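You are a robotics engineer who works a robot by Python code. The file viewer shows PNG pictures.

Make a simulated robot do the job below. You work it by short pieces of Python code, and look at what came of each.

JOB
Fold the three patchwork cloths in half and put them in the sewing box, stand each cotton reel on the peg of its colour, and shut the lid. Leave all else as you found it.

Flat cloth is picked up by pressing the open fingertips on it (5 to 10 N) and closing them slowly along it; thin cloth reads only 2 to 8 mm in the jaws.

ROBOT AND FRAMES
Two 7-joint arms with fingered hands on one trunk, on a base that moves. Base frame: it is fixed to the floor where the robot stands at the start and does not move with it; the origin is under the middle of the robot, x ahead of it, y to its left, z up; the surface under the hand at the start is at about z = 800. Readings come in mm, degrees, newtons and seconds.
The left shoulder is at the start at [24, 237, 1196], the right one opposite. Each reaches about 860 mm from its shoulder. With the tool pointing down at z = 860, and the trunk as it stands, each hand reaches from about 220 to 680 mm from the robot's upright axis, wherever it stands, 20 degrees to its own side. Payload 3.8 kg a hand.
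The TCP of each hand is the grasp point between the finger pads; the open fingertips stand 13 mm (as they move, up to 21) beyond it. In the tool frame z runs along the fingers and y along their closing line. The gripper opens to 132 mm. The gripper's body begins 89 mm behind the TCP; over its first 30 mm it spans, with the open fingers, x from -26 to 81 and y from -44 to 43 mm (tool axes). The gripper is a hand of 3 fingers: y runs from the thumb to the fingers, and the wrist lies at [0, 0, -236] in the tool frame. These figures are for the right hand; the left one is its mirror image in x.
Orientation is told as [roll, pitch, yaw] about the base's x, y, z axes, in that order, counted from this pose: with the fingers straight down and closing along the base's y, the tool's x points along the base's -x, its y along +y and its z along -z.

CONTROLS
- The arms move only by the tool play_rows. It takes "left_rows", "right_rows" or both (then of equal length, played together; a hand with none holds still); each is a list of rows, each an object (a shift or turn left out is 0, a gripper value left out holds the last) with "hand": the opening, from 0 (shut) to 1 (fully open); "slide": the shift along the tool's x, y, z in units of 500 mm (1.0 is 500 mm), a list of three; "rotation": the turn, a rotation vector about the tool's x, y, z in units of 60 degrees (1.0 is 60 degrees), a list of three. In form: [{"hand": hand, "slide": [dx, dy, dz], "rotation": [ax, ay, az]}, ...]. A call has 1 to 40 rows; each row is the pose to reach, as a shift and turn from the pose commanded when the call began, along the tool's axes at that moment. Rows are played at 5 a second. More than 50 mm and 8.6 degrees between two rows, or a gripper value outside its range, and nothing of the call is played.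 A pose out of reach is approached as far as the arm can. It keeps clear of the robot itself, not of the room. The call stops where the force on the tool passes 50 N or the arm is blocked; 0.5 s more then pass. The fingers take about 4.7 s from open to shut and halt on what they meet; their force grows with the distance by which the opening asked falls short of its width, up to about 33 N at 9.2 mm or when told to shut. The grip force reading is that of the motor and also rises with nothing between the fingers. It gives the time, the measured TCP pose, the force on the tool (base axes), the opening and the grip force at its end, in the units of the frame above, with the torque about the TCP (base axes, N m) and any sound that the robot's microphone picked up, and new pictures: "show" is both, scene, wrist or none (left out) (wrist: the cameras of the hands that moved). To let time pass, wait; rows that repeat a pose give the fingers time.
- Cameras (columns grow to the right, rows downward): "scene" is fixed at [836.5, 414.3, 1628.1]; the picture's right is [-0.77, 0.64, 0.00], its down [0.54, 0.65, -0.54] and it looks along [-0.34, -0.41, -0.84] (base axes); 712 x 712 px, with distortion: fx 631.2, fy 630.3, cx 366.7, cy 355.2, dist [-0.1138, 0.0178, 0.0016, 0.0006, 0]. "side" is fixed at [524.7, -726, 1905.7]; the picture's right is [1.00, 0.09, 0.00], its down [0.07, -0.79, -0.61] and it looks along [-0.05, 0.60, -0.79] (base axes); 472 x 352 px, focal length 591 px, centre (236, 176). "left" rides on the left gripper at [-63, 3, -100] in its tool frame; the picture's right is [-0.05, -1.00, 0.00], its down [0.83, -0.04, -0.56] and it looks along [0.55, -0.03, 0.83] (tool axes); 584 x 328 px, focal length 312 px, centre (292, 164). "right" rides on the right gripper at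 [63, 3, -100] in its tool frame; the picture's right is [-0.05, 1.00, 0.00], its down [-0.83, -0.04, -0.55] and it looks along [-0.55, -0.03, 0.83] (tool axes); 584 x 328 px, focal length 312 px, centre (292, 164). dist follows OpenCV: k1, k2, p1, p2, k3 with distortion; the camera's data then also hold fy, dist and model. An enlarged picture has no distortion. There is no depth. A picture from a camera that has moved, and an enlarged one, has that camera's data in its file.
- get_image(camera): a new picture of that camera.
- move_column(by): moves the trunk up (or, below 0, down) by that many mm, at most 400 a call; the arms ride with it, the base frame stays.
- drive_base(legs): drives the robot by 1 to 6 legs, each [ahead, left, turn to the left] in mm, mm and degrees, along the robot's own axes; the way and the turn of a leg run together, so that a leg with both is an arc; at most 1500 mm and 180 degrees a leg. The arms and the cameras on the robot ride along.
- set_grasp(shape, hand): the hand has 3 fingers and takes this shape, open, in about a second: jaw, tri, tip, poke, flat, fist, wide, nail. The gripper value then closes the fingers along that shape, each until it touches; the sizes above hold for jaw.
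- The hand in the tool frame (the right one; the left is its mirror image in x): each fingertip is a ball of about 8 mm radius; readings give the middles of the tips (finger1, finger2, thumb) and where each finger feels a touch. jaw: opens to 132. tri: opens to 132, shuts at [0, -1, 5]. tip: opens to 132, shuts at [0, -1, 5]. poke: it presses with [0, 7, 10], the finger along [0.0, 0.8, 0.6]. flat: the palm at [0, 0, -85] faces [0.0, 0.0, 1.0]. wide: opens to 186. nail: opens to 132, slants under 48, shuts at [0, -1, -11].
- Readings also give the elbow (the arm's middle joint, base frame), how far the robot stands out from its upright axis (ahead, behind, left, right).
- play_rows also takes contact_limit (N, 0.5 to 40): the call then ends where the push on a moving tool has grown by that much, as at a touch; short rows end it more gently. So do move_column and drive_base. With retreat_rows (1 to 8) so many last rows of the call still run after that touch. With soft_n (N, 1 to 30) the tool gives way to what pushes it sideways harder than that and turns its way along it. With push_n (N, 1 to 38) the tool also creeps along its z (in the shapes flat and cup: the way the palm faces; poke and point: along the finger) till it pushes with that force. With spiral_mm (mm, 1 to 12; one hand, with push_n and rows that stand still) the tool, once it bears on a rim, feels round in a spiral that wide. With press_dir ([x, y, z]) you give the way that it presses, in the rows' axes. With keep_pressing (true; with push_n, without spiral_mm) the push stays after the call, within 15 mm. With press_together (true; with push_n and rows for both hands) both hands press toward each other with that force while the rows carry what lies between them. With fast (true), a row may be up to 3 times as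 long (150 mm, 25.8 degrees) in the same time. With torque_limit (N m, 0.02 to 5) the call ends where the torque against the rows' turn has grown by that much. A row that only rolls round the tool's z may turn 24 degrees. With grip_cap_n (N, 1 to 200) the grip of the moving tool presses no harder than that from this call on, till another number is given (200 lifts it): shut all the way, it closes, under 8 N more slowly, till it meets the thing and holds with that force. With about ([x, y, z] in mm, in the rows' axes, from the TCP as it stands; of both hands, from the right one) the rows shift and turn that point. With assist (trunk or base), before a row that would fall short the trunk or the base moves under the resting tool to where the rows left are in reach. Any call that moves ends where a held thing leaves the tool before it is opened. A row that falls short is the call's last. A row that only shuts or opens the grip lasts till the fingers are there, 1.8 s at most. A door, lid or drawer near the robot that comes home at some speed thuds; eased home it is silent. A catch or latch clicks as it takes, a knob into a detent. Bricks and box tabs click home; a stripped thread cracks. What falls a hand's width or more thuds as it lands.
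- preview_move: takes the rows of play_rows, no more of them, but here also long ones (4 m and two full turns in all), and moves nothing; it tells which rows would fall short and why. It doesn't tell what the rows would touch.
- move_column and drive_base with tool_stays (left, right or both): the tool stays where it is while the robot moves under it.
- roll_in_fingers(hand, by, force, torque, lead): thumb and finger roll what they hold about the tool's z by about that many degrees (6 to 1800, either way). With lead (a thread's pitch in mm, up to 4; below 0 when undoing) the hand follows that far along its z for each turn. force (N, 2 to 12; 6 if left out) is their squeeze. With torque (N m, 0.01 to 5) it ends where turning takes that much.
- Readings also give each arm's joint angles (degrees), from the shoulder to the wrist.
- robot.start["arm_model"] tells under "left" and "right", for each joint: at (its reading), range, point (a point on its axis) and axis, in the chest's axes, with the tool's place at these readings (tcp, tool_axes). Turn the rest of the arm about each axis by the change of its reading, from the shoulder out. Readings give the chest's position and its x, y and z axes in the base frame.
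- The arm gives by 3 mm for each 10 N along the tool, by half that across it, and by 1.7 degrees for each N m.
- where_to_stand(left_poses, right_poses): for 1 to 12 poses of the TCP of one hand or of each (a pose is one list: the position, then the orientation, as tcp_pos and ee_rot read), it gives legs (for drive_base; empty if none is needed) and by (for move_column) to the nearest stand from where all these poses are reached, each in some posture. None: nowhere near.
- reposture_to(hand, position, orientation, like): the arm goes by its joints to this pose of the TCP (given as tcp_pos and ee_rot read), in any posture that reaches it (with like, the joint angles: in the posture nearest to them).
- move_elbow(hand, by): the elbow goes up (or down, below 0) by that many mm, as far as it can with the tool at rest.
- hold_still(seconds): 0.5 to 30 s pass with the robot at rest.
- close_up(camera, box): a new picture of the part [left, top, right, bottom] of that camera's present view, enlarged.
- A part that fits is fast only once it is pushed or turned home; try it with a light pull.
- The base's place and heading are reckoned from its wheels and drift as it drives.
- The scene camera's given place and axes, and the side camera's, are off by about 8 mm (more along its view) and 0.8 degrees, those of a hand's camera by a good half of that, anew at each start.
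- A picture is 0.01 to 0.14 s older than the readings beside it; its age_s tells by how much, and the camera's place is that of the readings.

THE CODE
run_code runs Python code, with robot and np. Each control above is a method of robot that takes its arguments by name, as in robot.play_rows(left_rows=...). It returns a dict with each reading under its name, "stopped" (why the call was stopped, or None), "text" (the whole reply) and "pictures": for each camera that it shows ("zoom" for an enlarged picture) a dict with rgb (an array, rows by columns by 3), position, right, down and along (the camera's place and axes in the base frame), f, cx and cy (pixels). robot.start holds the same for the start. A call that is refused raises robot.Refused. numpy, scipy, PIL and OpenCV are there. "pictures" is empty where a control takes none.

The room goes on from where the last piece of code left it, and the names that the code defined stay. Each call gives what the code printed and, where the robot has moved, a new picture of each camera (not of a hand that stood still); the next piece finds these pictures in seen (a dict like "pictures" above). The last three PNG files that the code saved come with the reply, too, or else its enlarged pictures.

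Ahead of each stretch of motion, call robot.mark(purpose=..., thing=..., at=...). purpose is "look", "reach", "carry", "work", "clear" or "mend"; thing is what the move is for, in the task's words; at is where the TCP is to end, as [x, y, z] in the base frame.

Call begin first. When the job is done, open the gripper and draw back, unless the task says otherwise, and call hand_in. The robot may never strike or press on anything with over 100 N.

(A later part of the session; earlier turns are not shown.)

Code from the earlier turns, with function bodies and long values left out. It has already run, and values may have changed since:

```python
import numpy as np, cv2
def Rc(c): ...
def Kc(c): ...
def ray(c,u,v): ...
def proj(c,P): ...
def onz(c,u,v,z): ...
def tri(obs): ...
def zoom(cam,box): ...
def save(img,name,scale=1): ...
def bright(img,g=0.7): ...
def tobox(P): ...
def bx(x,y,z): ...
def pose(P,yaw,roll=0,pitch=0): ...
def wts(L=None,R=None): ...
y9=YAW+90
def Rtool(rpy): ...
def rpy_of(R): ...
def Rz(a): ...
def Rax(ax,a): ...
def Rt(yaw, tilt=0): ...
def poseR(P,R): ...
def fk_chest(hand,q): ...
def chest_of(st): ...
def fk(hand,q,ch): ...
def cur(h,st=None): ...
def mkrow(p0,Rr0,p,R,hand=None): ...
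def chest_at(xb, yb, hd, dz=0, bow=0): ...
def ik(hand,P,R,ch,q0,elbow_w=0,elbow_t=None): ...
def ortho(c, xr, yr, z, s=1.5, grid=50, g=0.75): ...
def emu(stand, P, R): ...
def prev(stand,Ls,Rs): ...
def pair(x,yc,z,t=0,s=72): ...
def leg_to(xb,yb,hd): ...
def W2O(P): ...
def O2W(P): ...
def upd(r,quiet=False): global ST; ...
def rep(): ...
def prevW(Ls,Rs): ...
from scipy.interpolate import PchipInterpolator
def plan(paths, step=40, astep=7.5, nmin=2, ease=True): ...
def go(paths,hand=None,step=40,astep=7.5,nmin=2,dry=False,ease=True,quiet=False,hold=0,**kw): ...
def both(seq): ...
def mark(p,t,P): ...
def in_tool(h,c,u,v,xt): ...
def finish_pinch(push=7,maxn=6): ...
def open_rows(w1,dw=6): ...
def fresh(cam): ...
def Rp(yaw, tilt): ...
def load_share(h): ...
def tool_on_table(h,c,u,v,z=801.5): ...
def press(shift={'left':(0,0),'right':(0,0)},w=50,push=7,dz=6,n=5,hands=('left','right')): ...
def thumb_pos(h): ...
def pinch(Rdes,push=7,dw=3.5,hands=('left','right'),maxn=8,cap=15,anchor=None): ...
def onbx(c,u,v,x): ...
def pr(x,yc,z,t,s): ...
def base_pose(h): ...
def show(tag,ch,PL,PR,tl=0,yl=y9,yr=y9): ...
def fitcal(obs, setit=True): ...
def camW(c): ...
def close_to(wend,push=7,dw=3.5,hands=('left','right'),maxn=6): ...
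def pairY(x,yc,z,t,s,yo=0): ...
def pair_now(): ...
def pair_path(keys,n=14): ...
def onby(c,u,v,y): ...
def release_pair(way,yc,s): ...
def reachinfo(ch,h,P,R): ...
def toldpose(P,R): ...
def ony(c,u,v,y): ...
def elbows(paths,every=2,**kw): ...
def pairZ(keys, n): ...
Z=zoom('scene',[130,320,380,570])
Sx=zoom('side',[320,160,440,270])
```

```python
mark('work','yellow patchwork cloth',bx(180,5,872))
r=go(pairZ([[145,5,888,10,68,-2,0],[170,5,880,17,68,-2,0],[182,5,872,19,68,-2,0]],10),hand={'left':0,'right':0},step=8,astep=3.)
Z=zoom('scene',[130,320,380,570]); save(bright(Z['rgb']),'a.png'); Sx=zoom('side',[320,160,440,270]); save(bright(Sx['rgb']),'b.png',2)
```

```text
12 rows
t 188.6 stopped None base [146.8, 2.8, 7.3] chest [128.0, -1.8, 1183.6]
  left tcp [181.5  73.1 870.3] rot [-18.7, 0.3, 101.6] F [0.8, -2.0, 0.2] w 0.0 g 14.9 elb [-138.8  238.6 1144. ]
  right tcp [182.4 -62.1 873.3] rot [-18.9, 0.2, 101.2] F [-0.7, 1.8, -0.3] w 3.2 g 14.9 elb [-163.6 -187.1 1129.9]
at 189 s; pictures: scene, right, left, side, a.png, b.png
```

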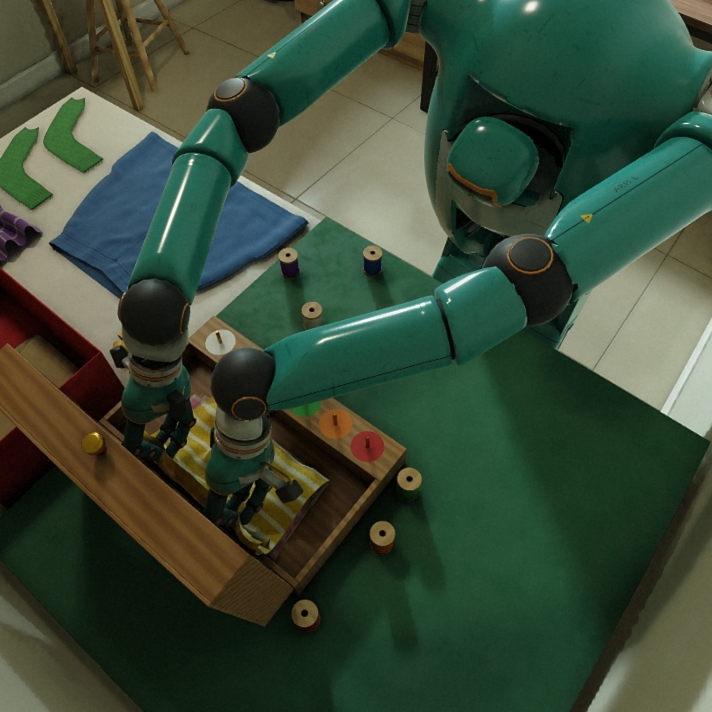

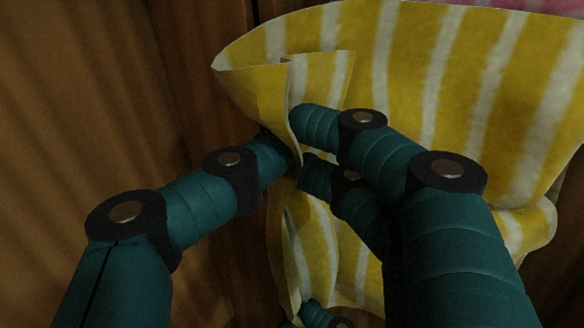

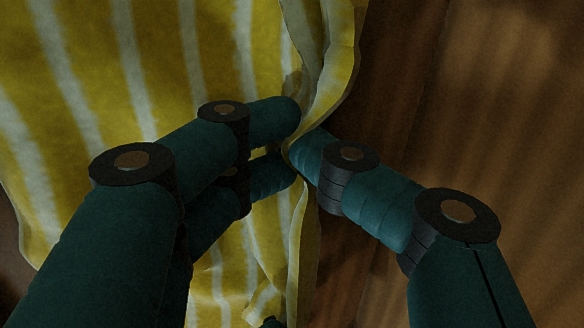

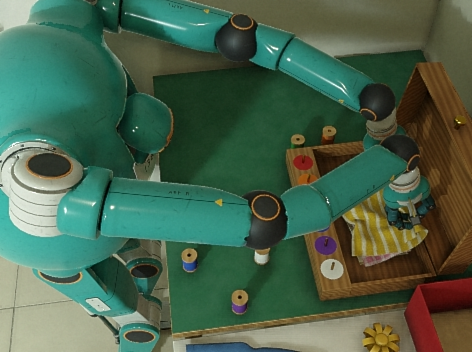

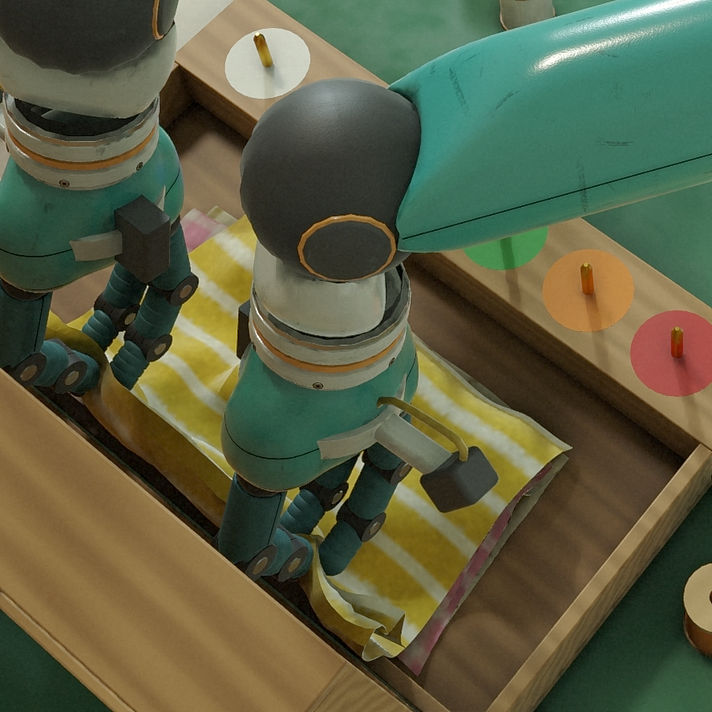

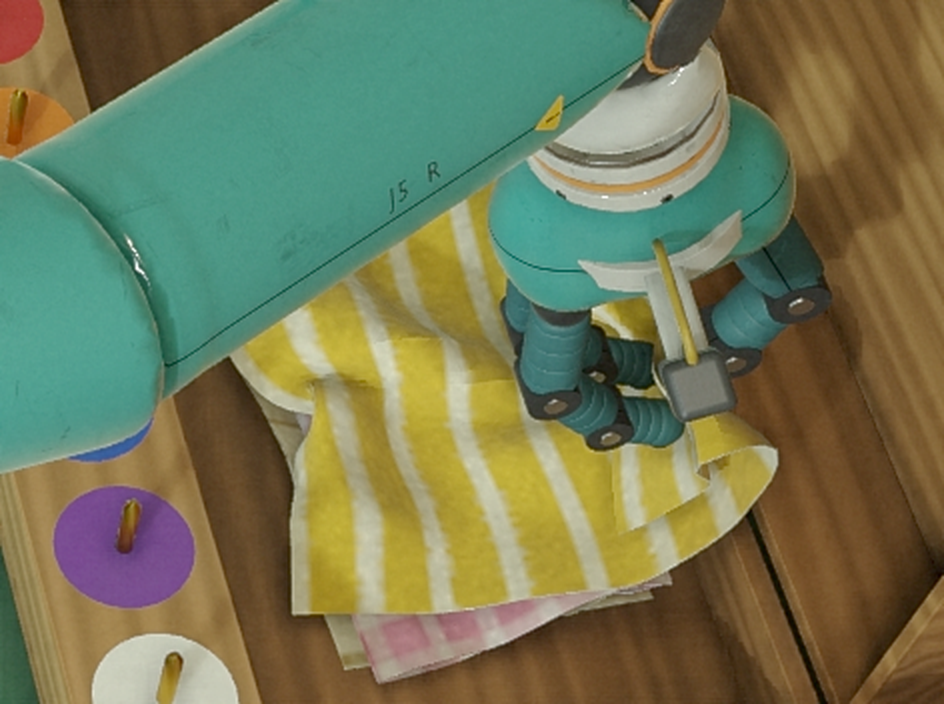

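```python
mark('work','yellow patchwork cloth',bx(142,5,864))
r=go(pairZ([[162,5,869,14,67.6,-4,0],[142,5,864,7,67.6,-5,0]],7),hand={'left':0,'right':0},step=6,astep=2.5)
Z=zoom('scene',[130,320,380,570]); save(bright(Z['rgb']),'a.png'); Sx=zoom('side',[320,160,440,270]); save(bright(Sx['rgb']),'b.png',2)
```

```text
9 rows
t 191.3 stopped None base [146.8, 2.8, 7.3] chest [128.0, -1.9, 1183.5]
  left tcp [140.8  73.1 861.3] rot [-7.1, 0.1, 101.5] F [0.8, -2.0, 0.0] w 0.0 g 14.7 elb [-147.6  214.7 1144.1]
  right tcp [142.3 -61.9 867.5] rot [-7.1, 0.2, 101.4] F [-0.7, 2.2, -0.2] w 3.2 g 14.7 elb [-161.3 -176.3 1133.1]
at 191 s; pictures: scene, right, left, side, a.png, b.png
```

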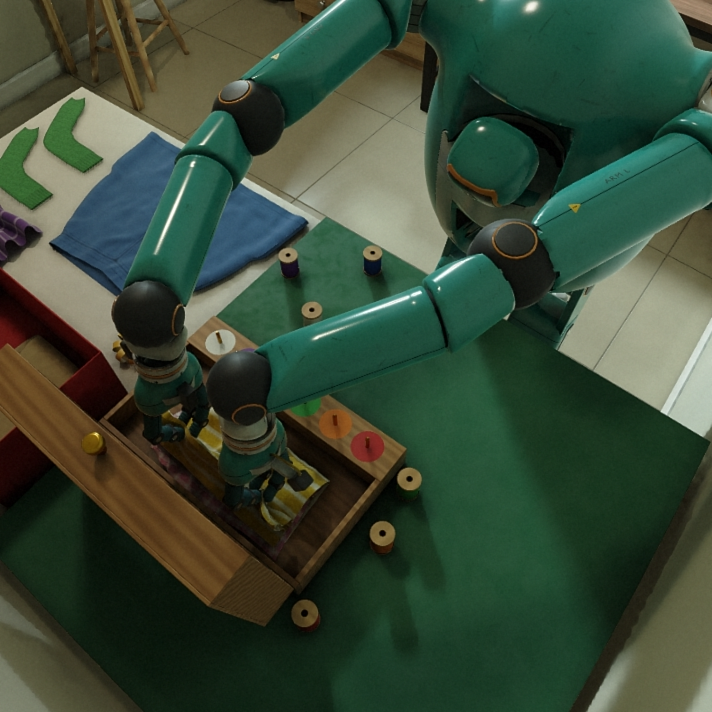

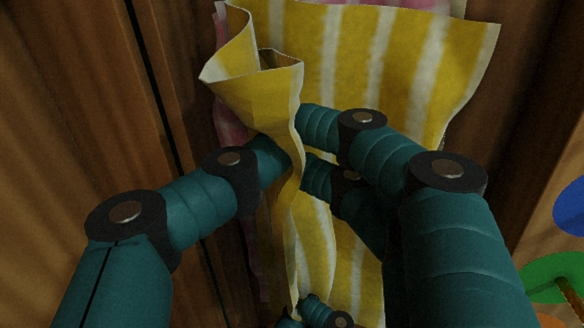

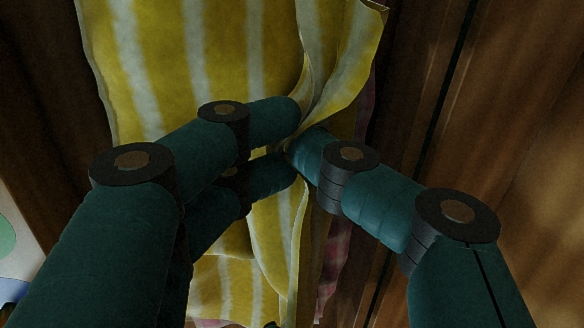

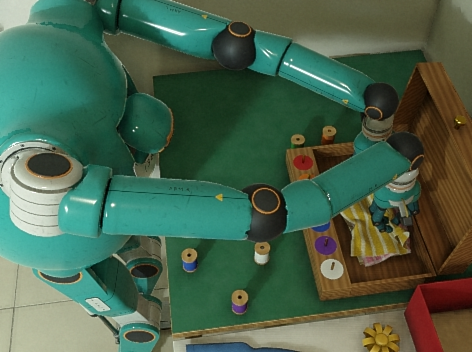

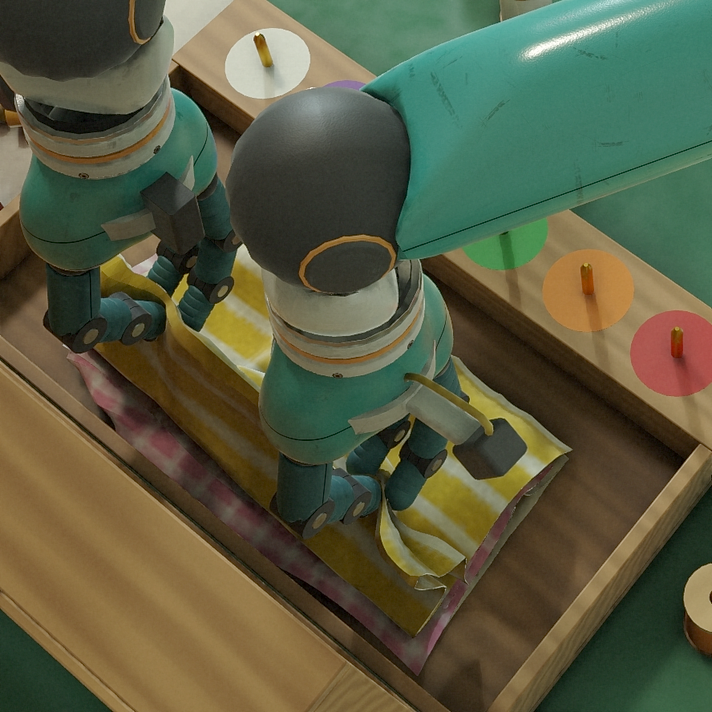

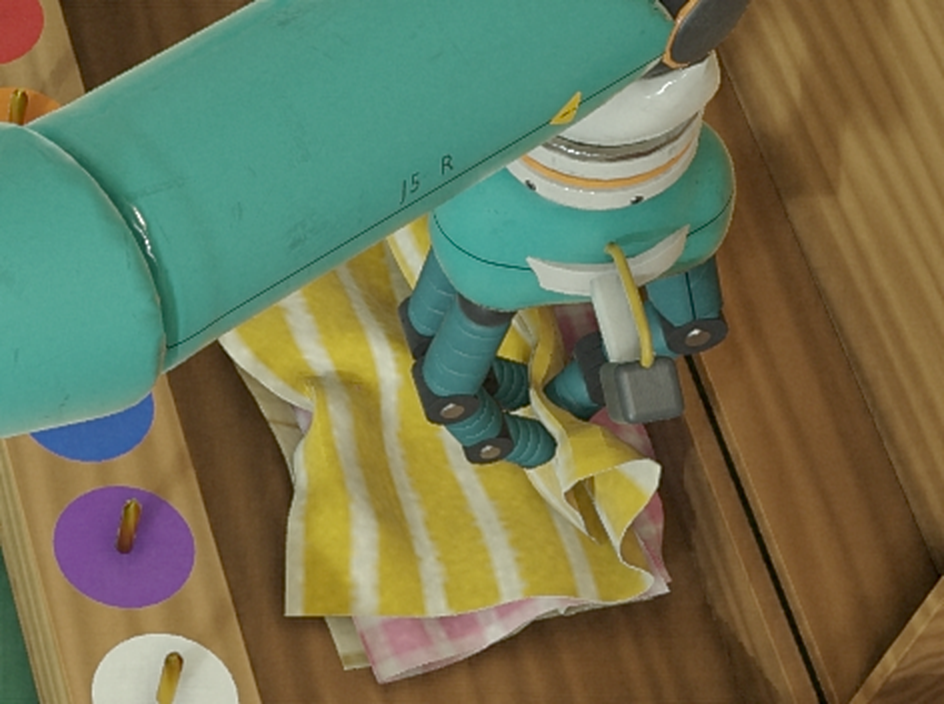

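```python
keys=[[130,5,930,6,67.6,0,0],[95,8,1010,4,67.6,4,0],[60,20,1075,2,67.6,6,0],[-60,60,1082,-3,67.6,6,0],[-190,85,1050,-8,67.6,8,0],[-228,88,1010,-10,67.6,10,0]]
pa=pairZ(keys,24); elbows(pa,step=25,every=3); go(pa,step=25,dry=True)
seq=[pair(-228,88,1010,-10,67.6),pair(-228,88,985,-10,67.6),pair(-150,88,900,0,67.6),pair(-80,88,828,10,67.6)]
print(prevW([s[0] for s in seq],[s[1] for s in seq]))
print('blue',prevW(None,[(bx(-100,-100,1000),Rt(y9)),(bx(-285,-67,900),Rt(y9)),(bx(-285,-67,825),Rt(y9))]))
P,e=tri([(seen['scene'],497,205),(seen['side'],171,118)]); print('head',tobox(P),e)
```

```text
left [([-146.0, 218.0, 1149.0], 19, 0.0), ([-129.0, 260.0, 1183.0], 37, 0.0), ([-123.0, 291.0, 1216.0], 50, 0.0), ([-124.0, 312.0, 1249.0], 58, 0.0), ([-126.0, 365.0, 1253.0], 78, 0.0), ([-132.0, 406.0, 1252.0], 95, 0.0), ([-139.0, 434.0, 1248.0], 110, 0.0), ([-143.0, 448.0, 1236.0], 124, 0.0), ([-142.0, 449.0, 1214.0], 130, 0.0), ([-142.0, 449.0, 1214.0], 130, 0.0)]
right [([-161.0, -180.0, 1136.0], 42, 0.0), ([-160.0, -202.0, 1164.0], 51, 0.0), ([-164.0, -224.0, 1192.0], 61, 0.0), ([-167.0, -231.0, 1222.0], 66, 0.0), ([-173.0, -249.0, 1224.0], 81, 0.0), ([-177.0, -260.0, 1220.0], 95, 0.0), ([-179.0, -267.0, 1212.0], 108, 0.0), ([-180.0, -269.0, 1196.0], 120, 0.0), ([-182.0, -271.0, 1170.0], 126, 0.0), ([-182.0, -271.0, 1170.0], 126, 0.0)]
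PREVIEW 25 rows: every row is in reach
every row is in reach
blue right hand would fall short: row 2, 3 (row 2: joint 4, 6 at its end (1 is at the shoulder); short by 44.0 mm and 0.0 degrees; another posture of the arm reaches the last pose; with assist the robot looks for a place from which the rows are in reach)
head [-293.4  123.7 1050.1] [3.7, 3.7]
at 191 s; pictures: scene, side
```

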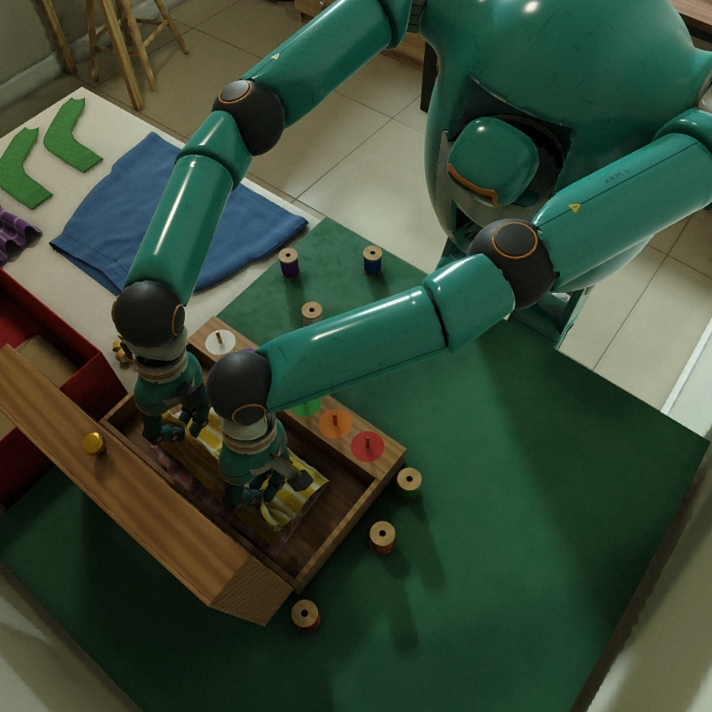

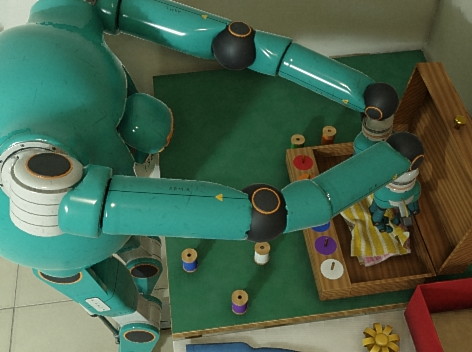

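```python
mark('mend','yellow patchwork cloth',bx(-84,88,828))
r=go(pa,hand={'left':0,'right':0},step=25)
if r is not None and not r['stopped']:
    r=go(pairZ([[-226,88,990,-10,67.6,10,0],[-205,88,962,-7,67.6,9,0],[-150,88,898,0,67.6,4,0],[-105,88,848,8,67.6,0,0],[-86,88,830,12,67.6,0,0]],18),hand={'left':0,'right':0},step=14)
    Z=zoom('scene',[290,250,560,520]); save(bright(Z['rgb']),'a.png'); Sx=zoom('side',[190,130,320,260]); save(bright(Sx['rgb']),'b.png',2)
```

```text
25 rows
t 196.9 stopped None base [146.8, 2.8, 7.3] chest [127.7, -1.9, 1183.9]
  left tcp [-227.7  154.7 1015.7] rot [9.9, 0.2, 101.7] F [0.6, -0.2, -0.3] w 0.0 g 15.2 elb [-144.6  451.8 1236. ]
  right tcp [-227.4   21.  1005.5] rot [10.0, -0.2, 101.2] F [-0.1, 0.3, 0.7] w 3.2 g 14.9 elb [-186.  -278.4 1223.1]
19 rows
t 201.7 stopped None base [146.8, 2.8, 7.3] chest [128.5, -1.7, 1183.2]
  left tcp [-86.4 155.3 829.5] rot [-11.6, 0.1, 101.6] F [0.4, -1.2, 0.2] w 0.0 g 15.3 elb [-144.3  444.4 1137.9]
  right tcp [-86.1  21.2 831. ] rot [-12.2, 0.1, 101.4] F [-0.6, 0.8, 0.3] w 3.2 g 15.0 elb [-184.4 -264.4 1134. ]
at 202 s; pictures: scene, right, left, side, a.png, b.png
```

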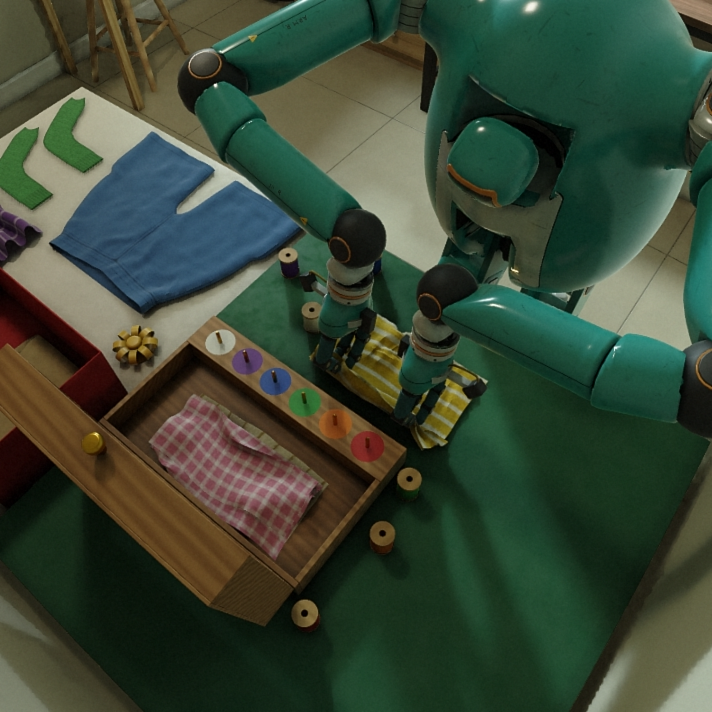

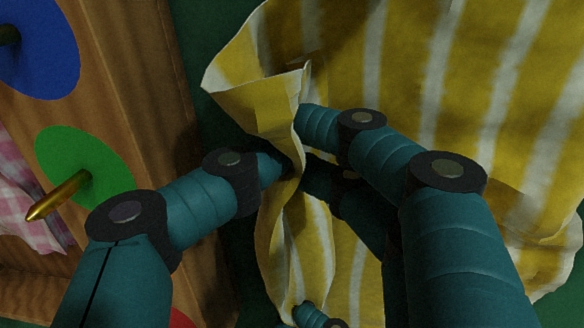

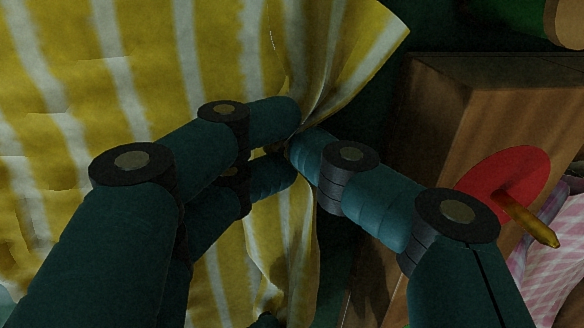

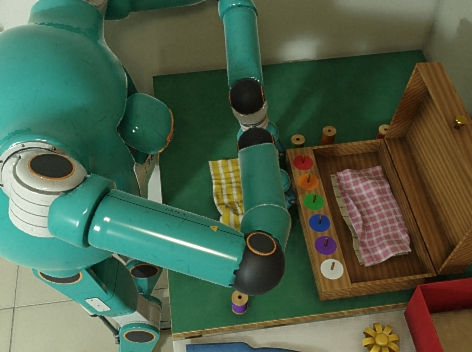

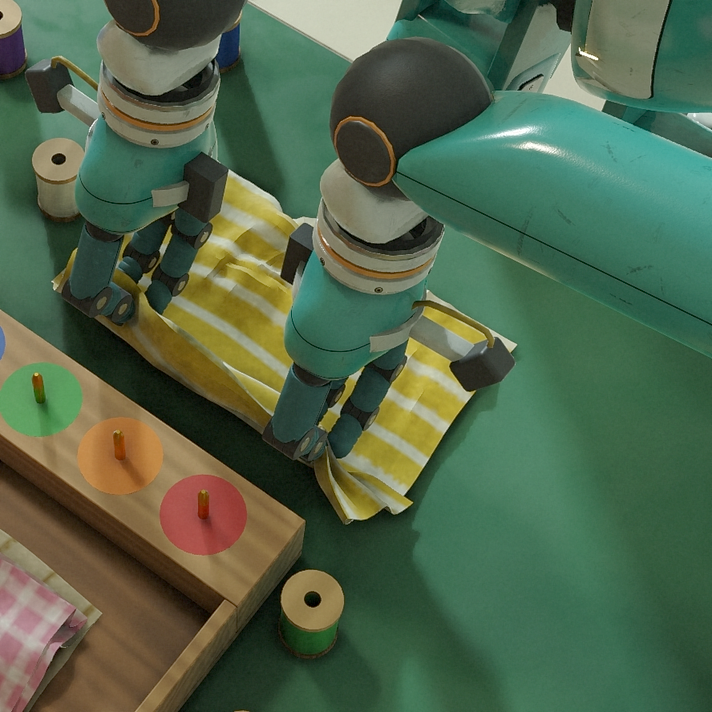

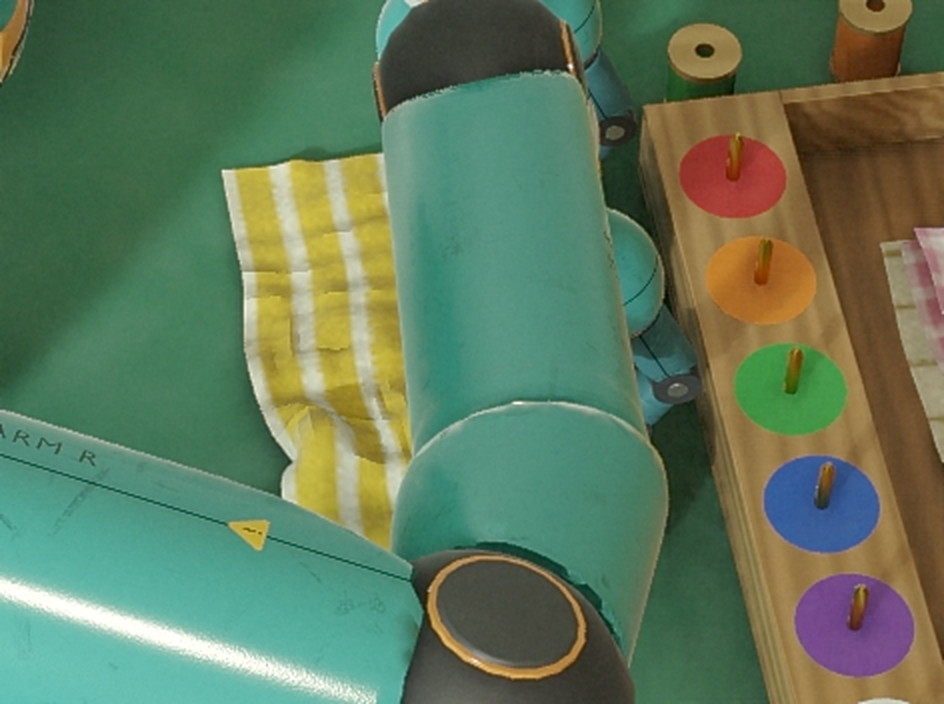

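```python
mark('mend','yellow patchwork cloth',bx(-120,88,885))
release_pair([(-85,831,12,16),(-83,833,12,22),(-80,838,11,27),(-77,847,10,31),(-75,860,8,36),(-77,876,6,41),(-86,890,3,46),(-100,896,1,51),(-113,892,0,55),(-120,886,0,56)],88,68)
for h in ('left','right'): save(ortho(camW(fresh(h)),(-260,0),(-60,260),801,2.6,grid=25,g=0.65),h+'.png')
Z=zoom('scene',[290,250,560,520]); save(bright(Z['rgb']),'a.png')
```

```text
t 204.2 stopped None base [146.8, 2.8, 7.3] chest [127.8, -1.9, 1183.7]
  left tcp [-120.9  155.5  886.7] rot [-0.1, 0.3, 101.6] F [0.6, -0.1, -0.1] w 55.5 g 0.0 elb [-142.8  451.4 1171. ]
  right tcp [-119.2   20.4  886.7] rot [-0.1, 0.0, 101.3] F [0.1, -0.1, 0.5] w 54.5 g 0.0 elb [-182.1 -269.  1164.1]
at 204 s; pictures: scene, right, left, side, left.png, right.png, a.png
```

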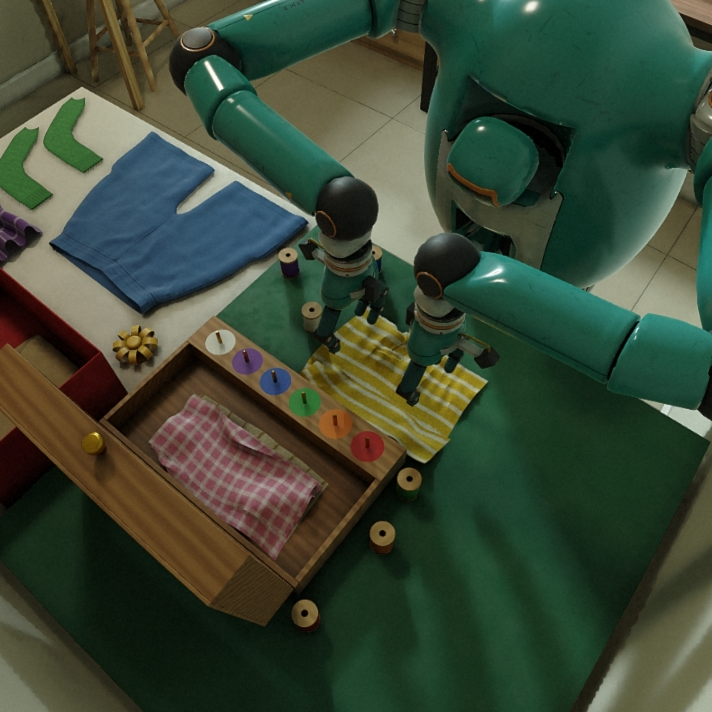

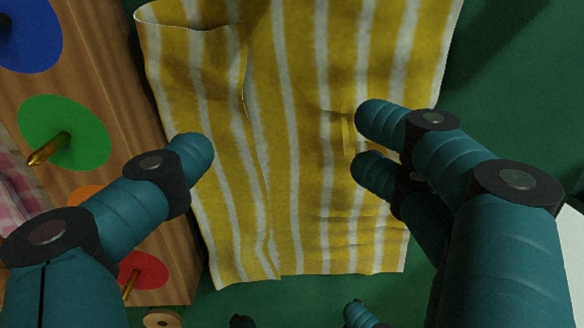

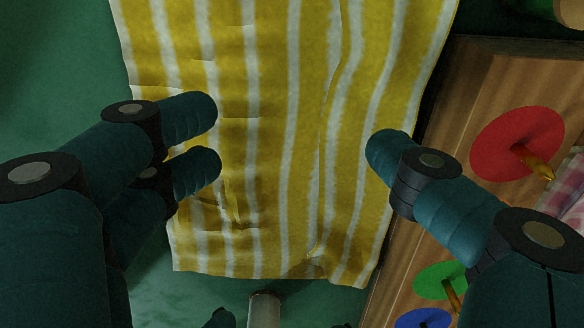

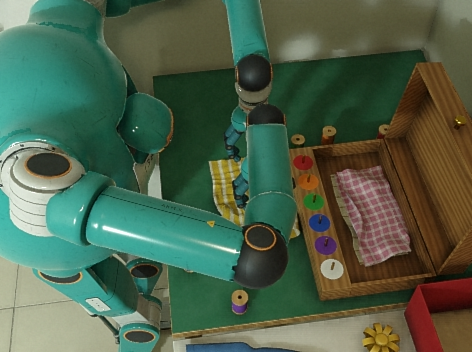

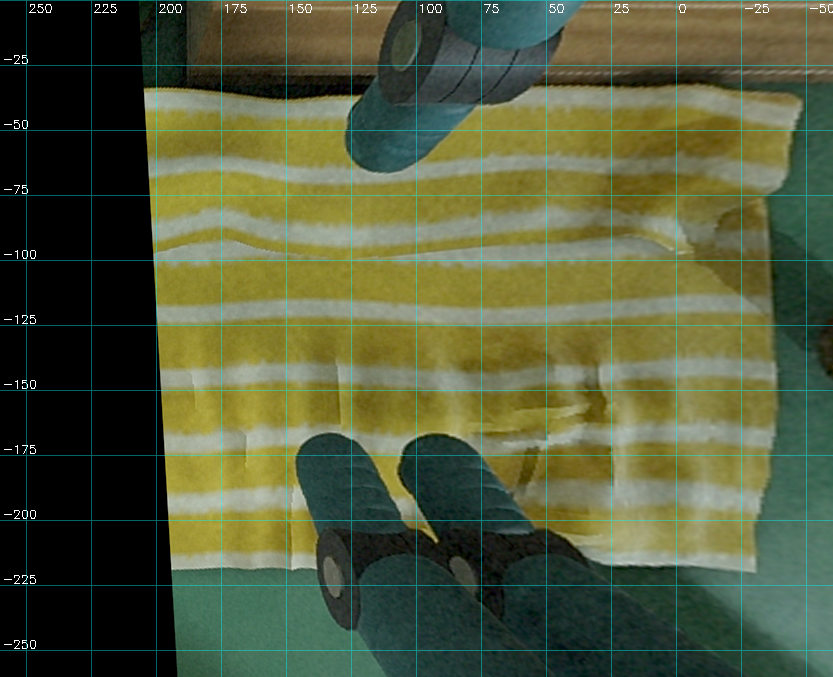

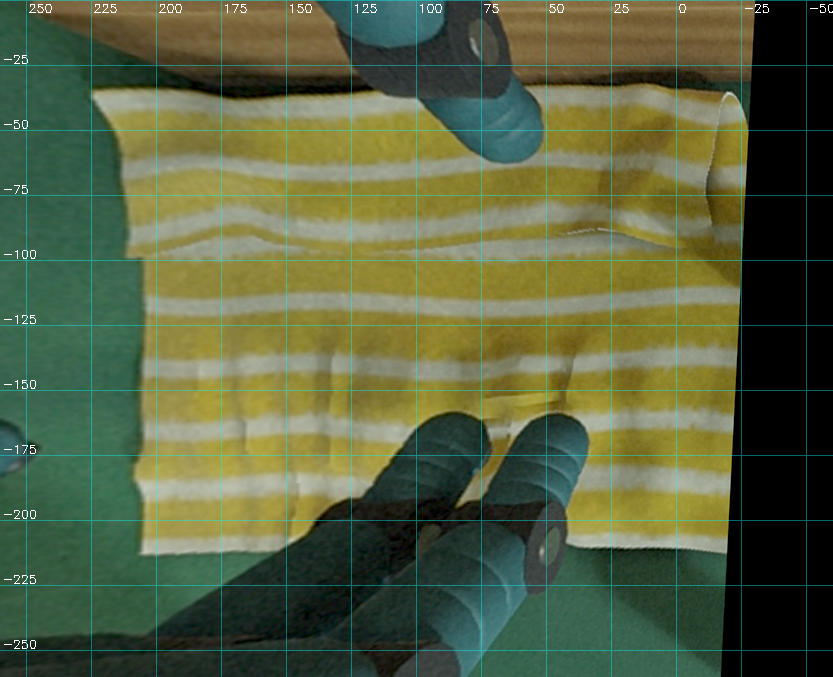

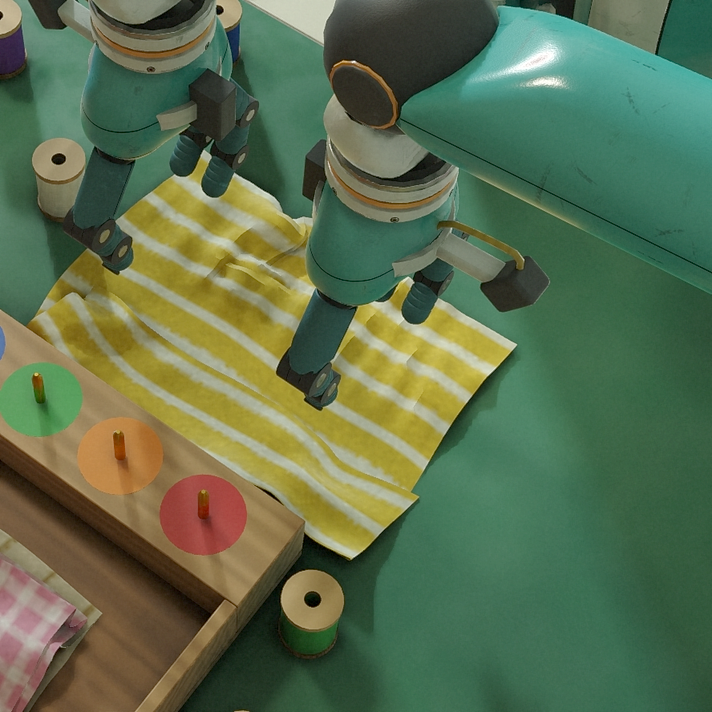

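```python
mark('mend','yellow patchwork cloth',bx(-180,89,812))
RL=Rp(y9,-0.1); RR=Rp(y9,-0.4)
pa={'left':[(bx(-172,167,855),RL),(bx(-183,170,826),RL)],'right':[(bx(-166,10,855),RR),(bx(-177,8,826),RR)]}
elbows(pa,step=14,every=3)
r=go(pa,hand={'left':39/132,'right':39/132},step=14)
for h in ('left','right'): save(ortho(camW(fresh(h)),(-260,-80),(-60,260),801,2.8,grid=20,g=0.65),h+'.png')
```

```text
left [([-144.0, 452.0, 1170.0], 118, 0.0), ([-147.0, 458.0, 1158.0], 124, 0.0), ([-151.0, 460.0, 1139.0], 126, 0.0), ([-153.0, 460.0, 1130.0], 126, 0.0)]
right [([-183.0, -271.0, 1163.0], 113, 0.0), ([-189.0, -281.0, 1152.0], 118, 0.0), ([-194.0, -284.0, 1134.0], 120, 0.0), ([-196.0, -284.0, 1125.0], 120, 0.0)]
9 rows
t 206.5 stopped None base [146.8, 2.8, 7.3] chest [127.8, -1.9, 1183.7]
  left tcp [-182.9  170.6  825.7] rot [0.3, -0.1, 101.6] F [0.8, -0.1, -0.2] w 39.0 g 0.0 elb [-153.3  460.5 1128. ]
  right tcp [-177.5    7.4  825.9] rot [0.5, -0.2, 101.4] F [0.0, -0.3, 0.4] w 39.2 g 0.2 elb [-196.7 -285.6 1123.9]
at 206 s; pictures: scene, right, left, side, left.png, right.png
```

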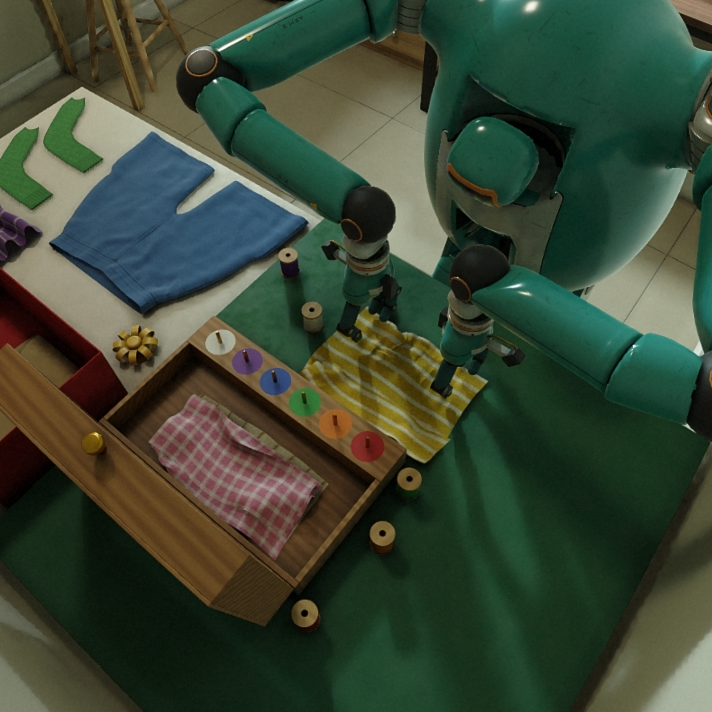

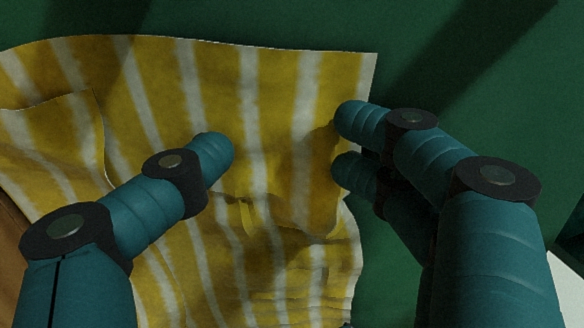

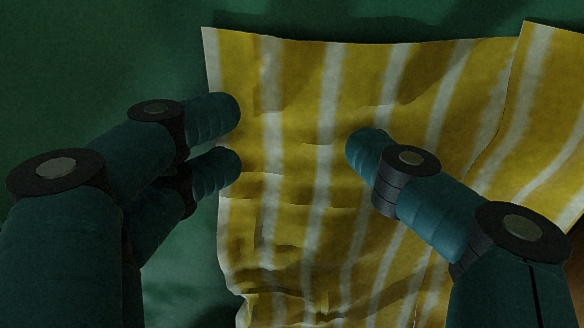

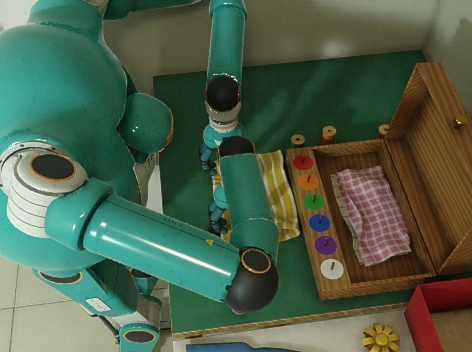

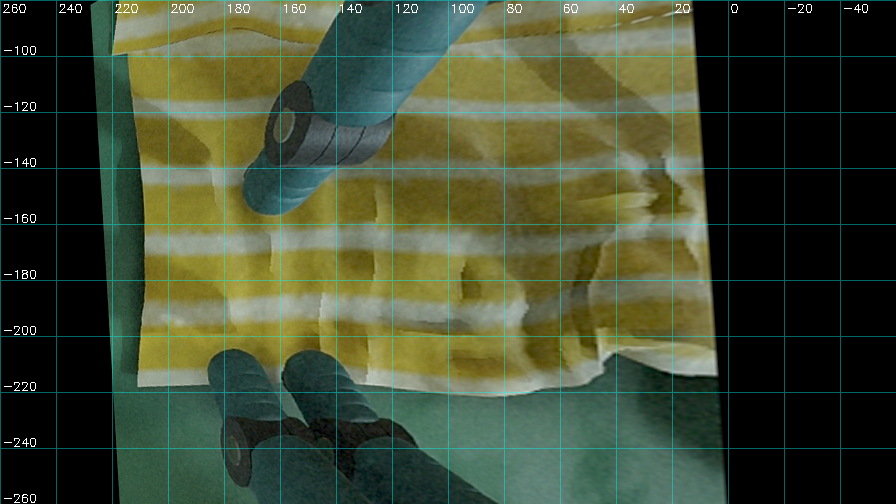

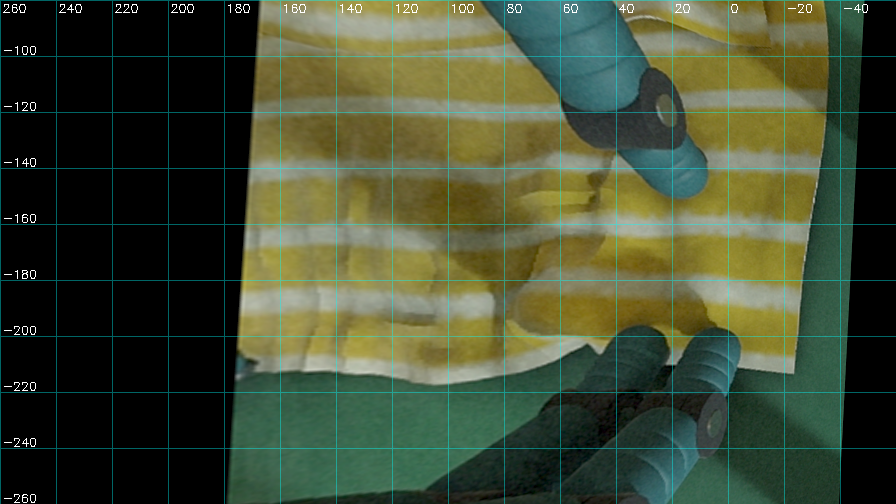

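```python
import inspect
rep()
for c in ['scene','left','right']:
    p=fresh(c)
    save(p['rgb'],'now_'+c+'.png',2 if c!='scene' else 1.5)
```

```text
t 206.5 stopped None base [146.8, 2.8, 7.3] chest [127.8, -1.9, 1183.7]
  left tcp [-182.9  170.6  825.7] rot [0.3, -0.1, 101.6] F [0.8, -0.1, -0.2] w 39.0 g 0.0 elb [-153.3  460.5 1128. ]
  right tcp [-177.5    7.4  825.9] rot [0.5, -0.2, 101.4] F [0.0, -0.3, 0.4] w 39.2 g 0.2 elb [-196.7 -285.6 1123.9]
at 206 s; pictures: now_scene.png, now_left.png, now_right.png
```

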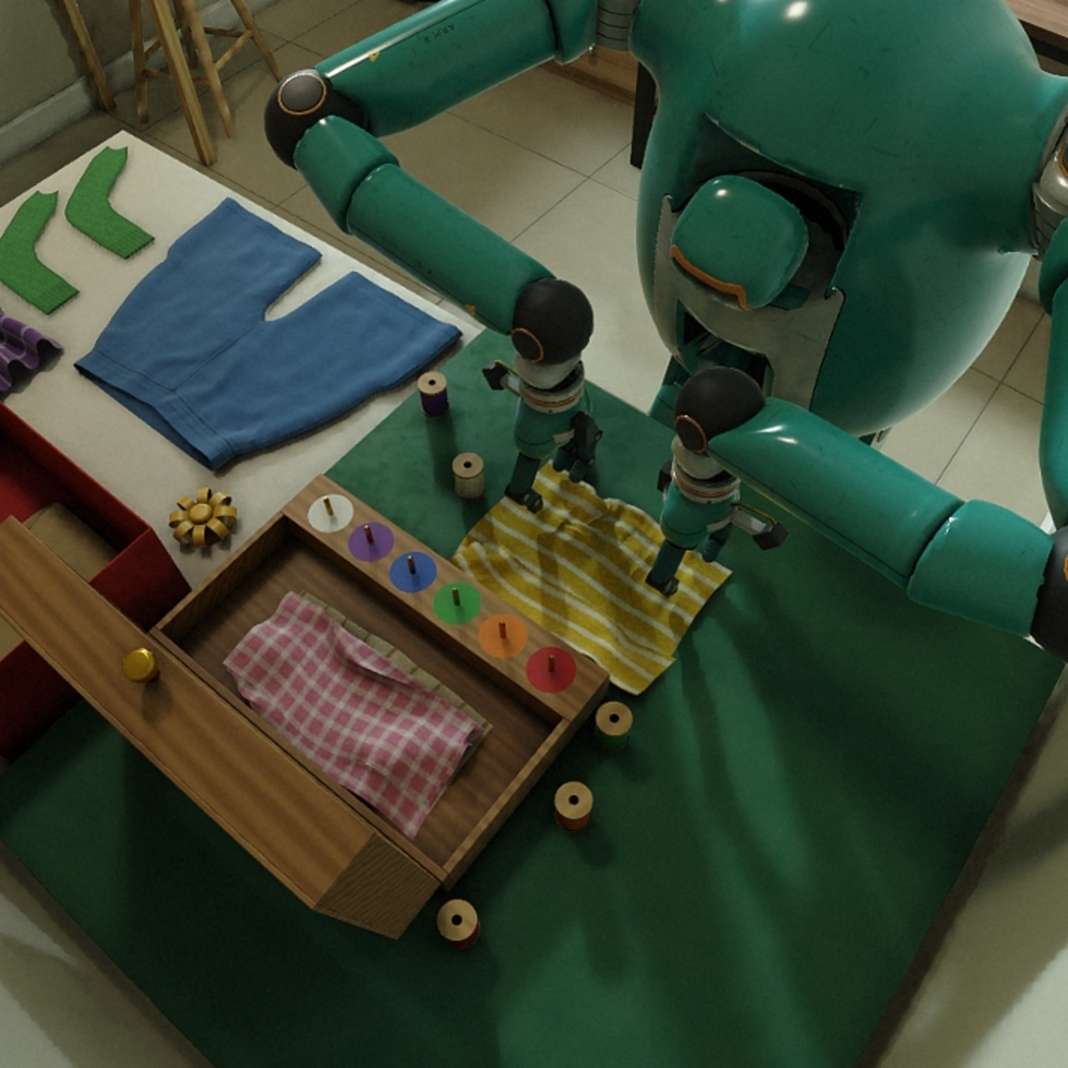

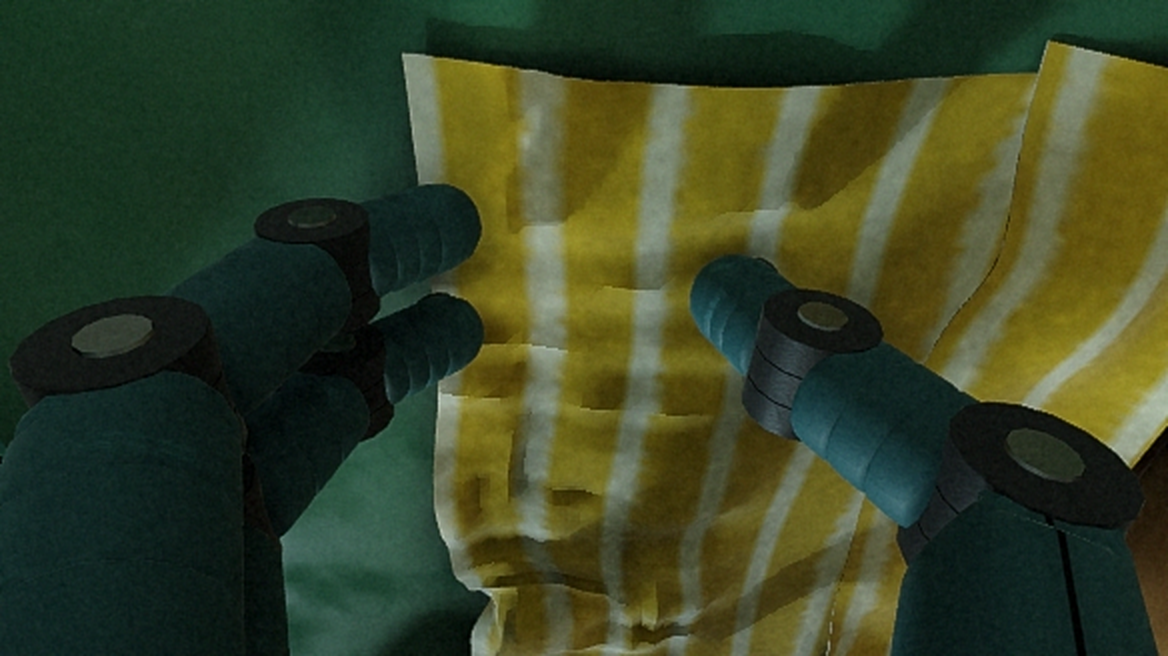

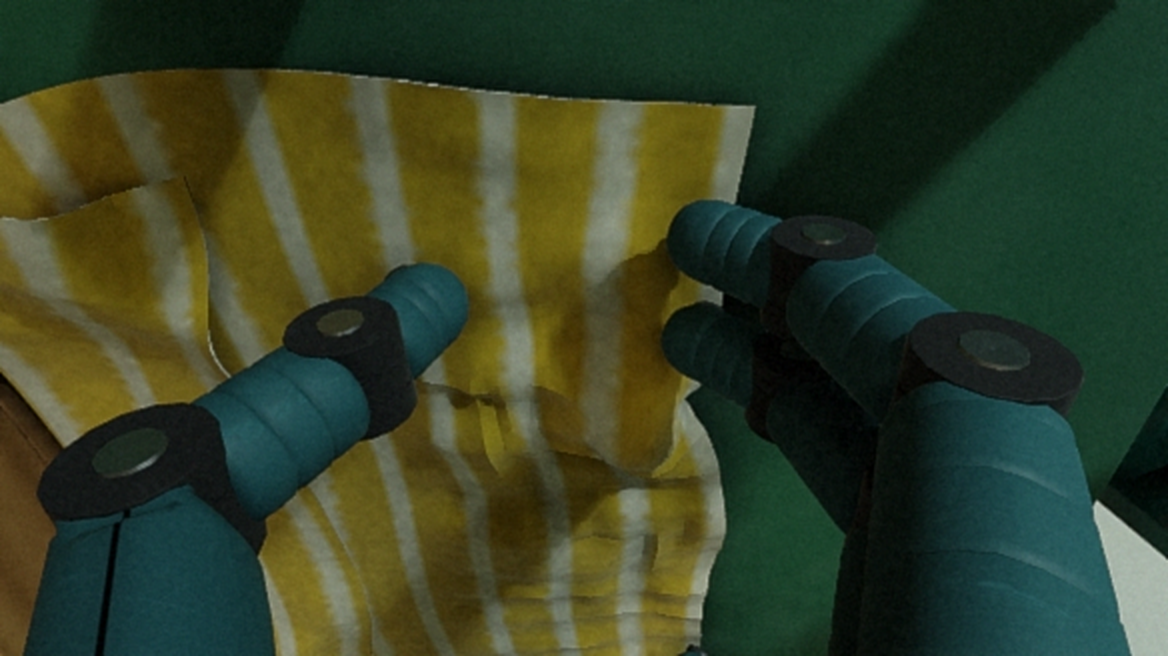

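```python
mark('reach','yellow patchwork cloth',bx(-183,170,815))
press(shift={'left':(0,0),'right':(0,0)},w=39,push=7,dz=9,n=4)
```

```text
t 208.2 stopped None base [146.8, 2.8, 7.3] chest [127.6, -1.8, 1183.9]
  left tcp [-182.9  170.5  815.1] rot [0.4, -0.1, 101.5] F [0.3, 1.0, 6.8] w 38.5 g 0.1 elb [-155.3  460.  1121. ]
  right tcp [-177.5    8.1  813.5] rot [0.6, -0.2, 101.4] F [0.5, -1.3, 7.9] w 38.5 g 0.1 elb [-198.1 -283.1 1116. ]
  >> right_touch: [-, -, [1.9, -32.1, 13.8]]
left (array([-0.9, -0.4, -6.8]), np.float64(38.889223690727974)) [[-11.5, 26.7, 4.1], [12.5, 26.5, 5.1], [-0.2, -27.0, 3.8]]
right (array([ 1.3, -0.2, -7.9]), np.float64(1.256033536374048)) [[11.6, 27.2, 5.1], [-12.3, 27.6, 5.6], [0.0, -27.7, 4.4]]
at 208 s; pictures: scene, right, left, side
```

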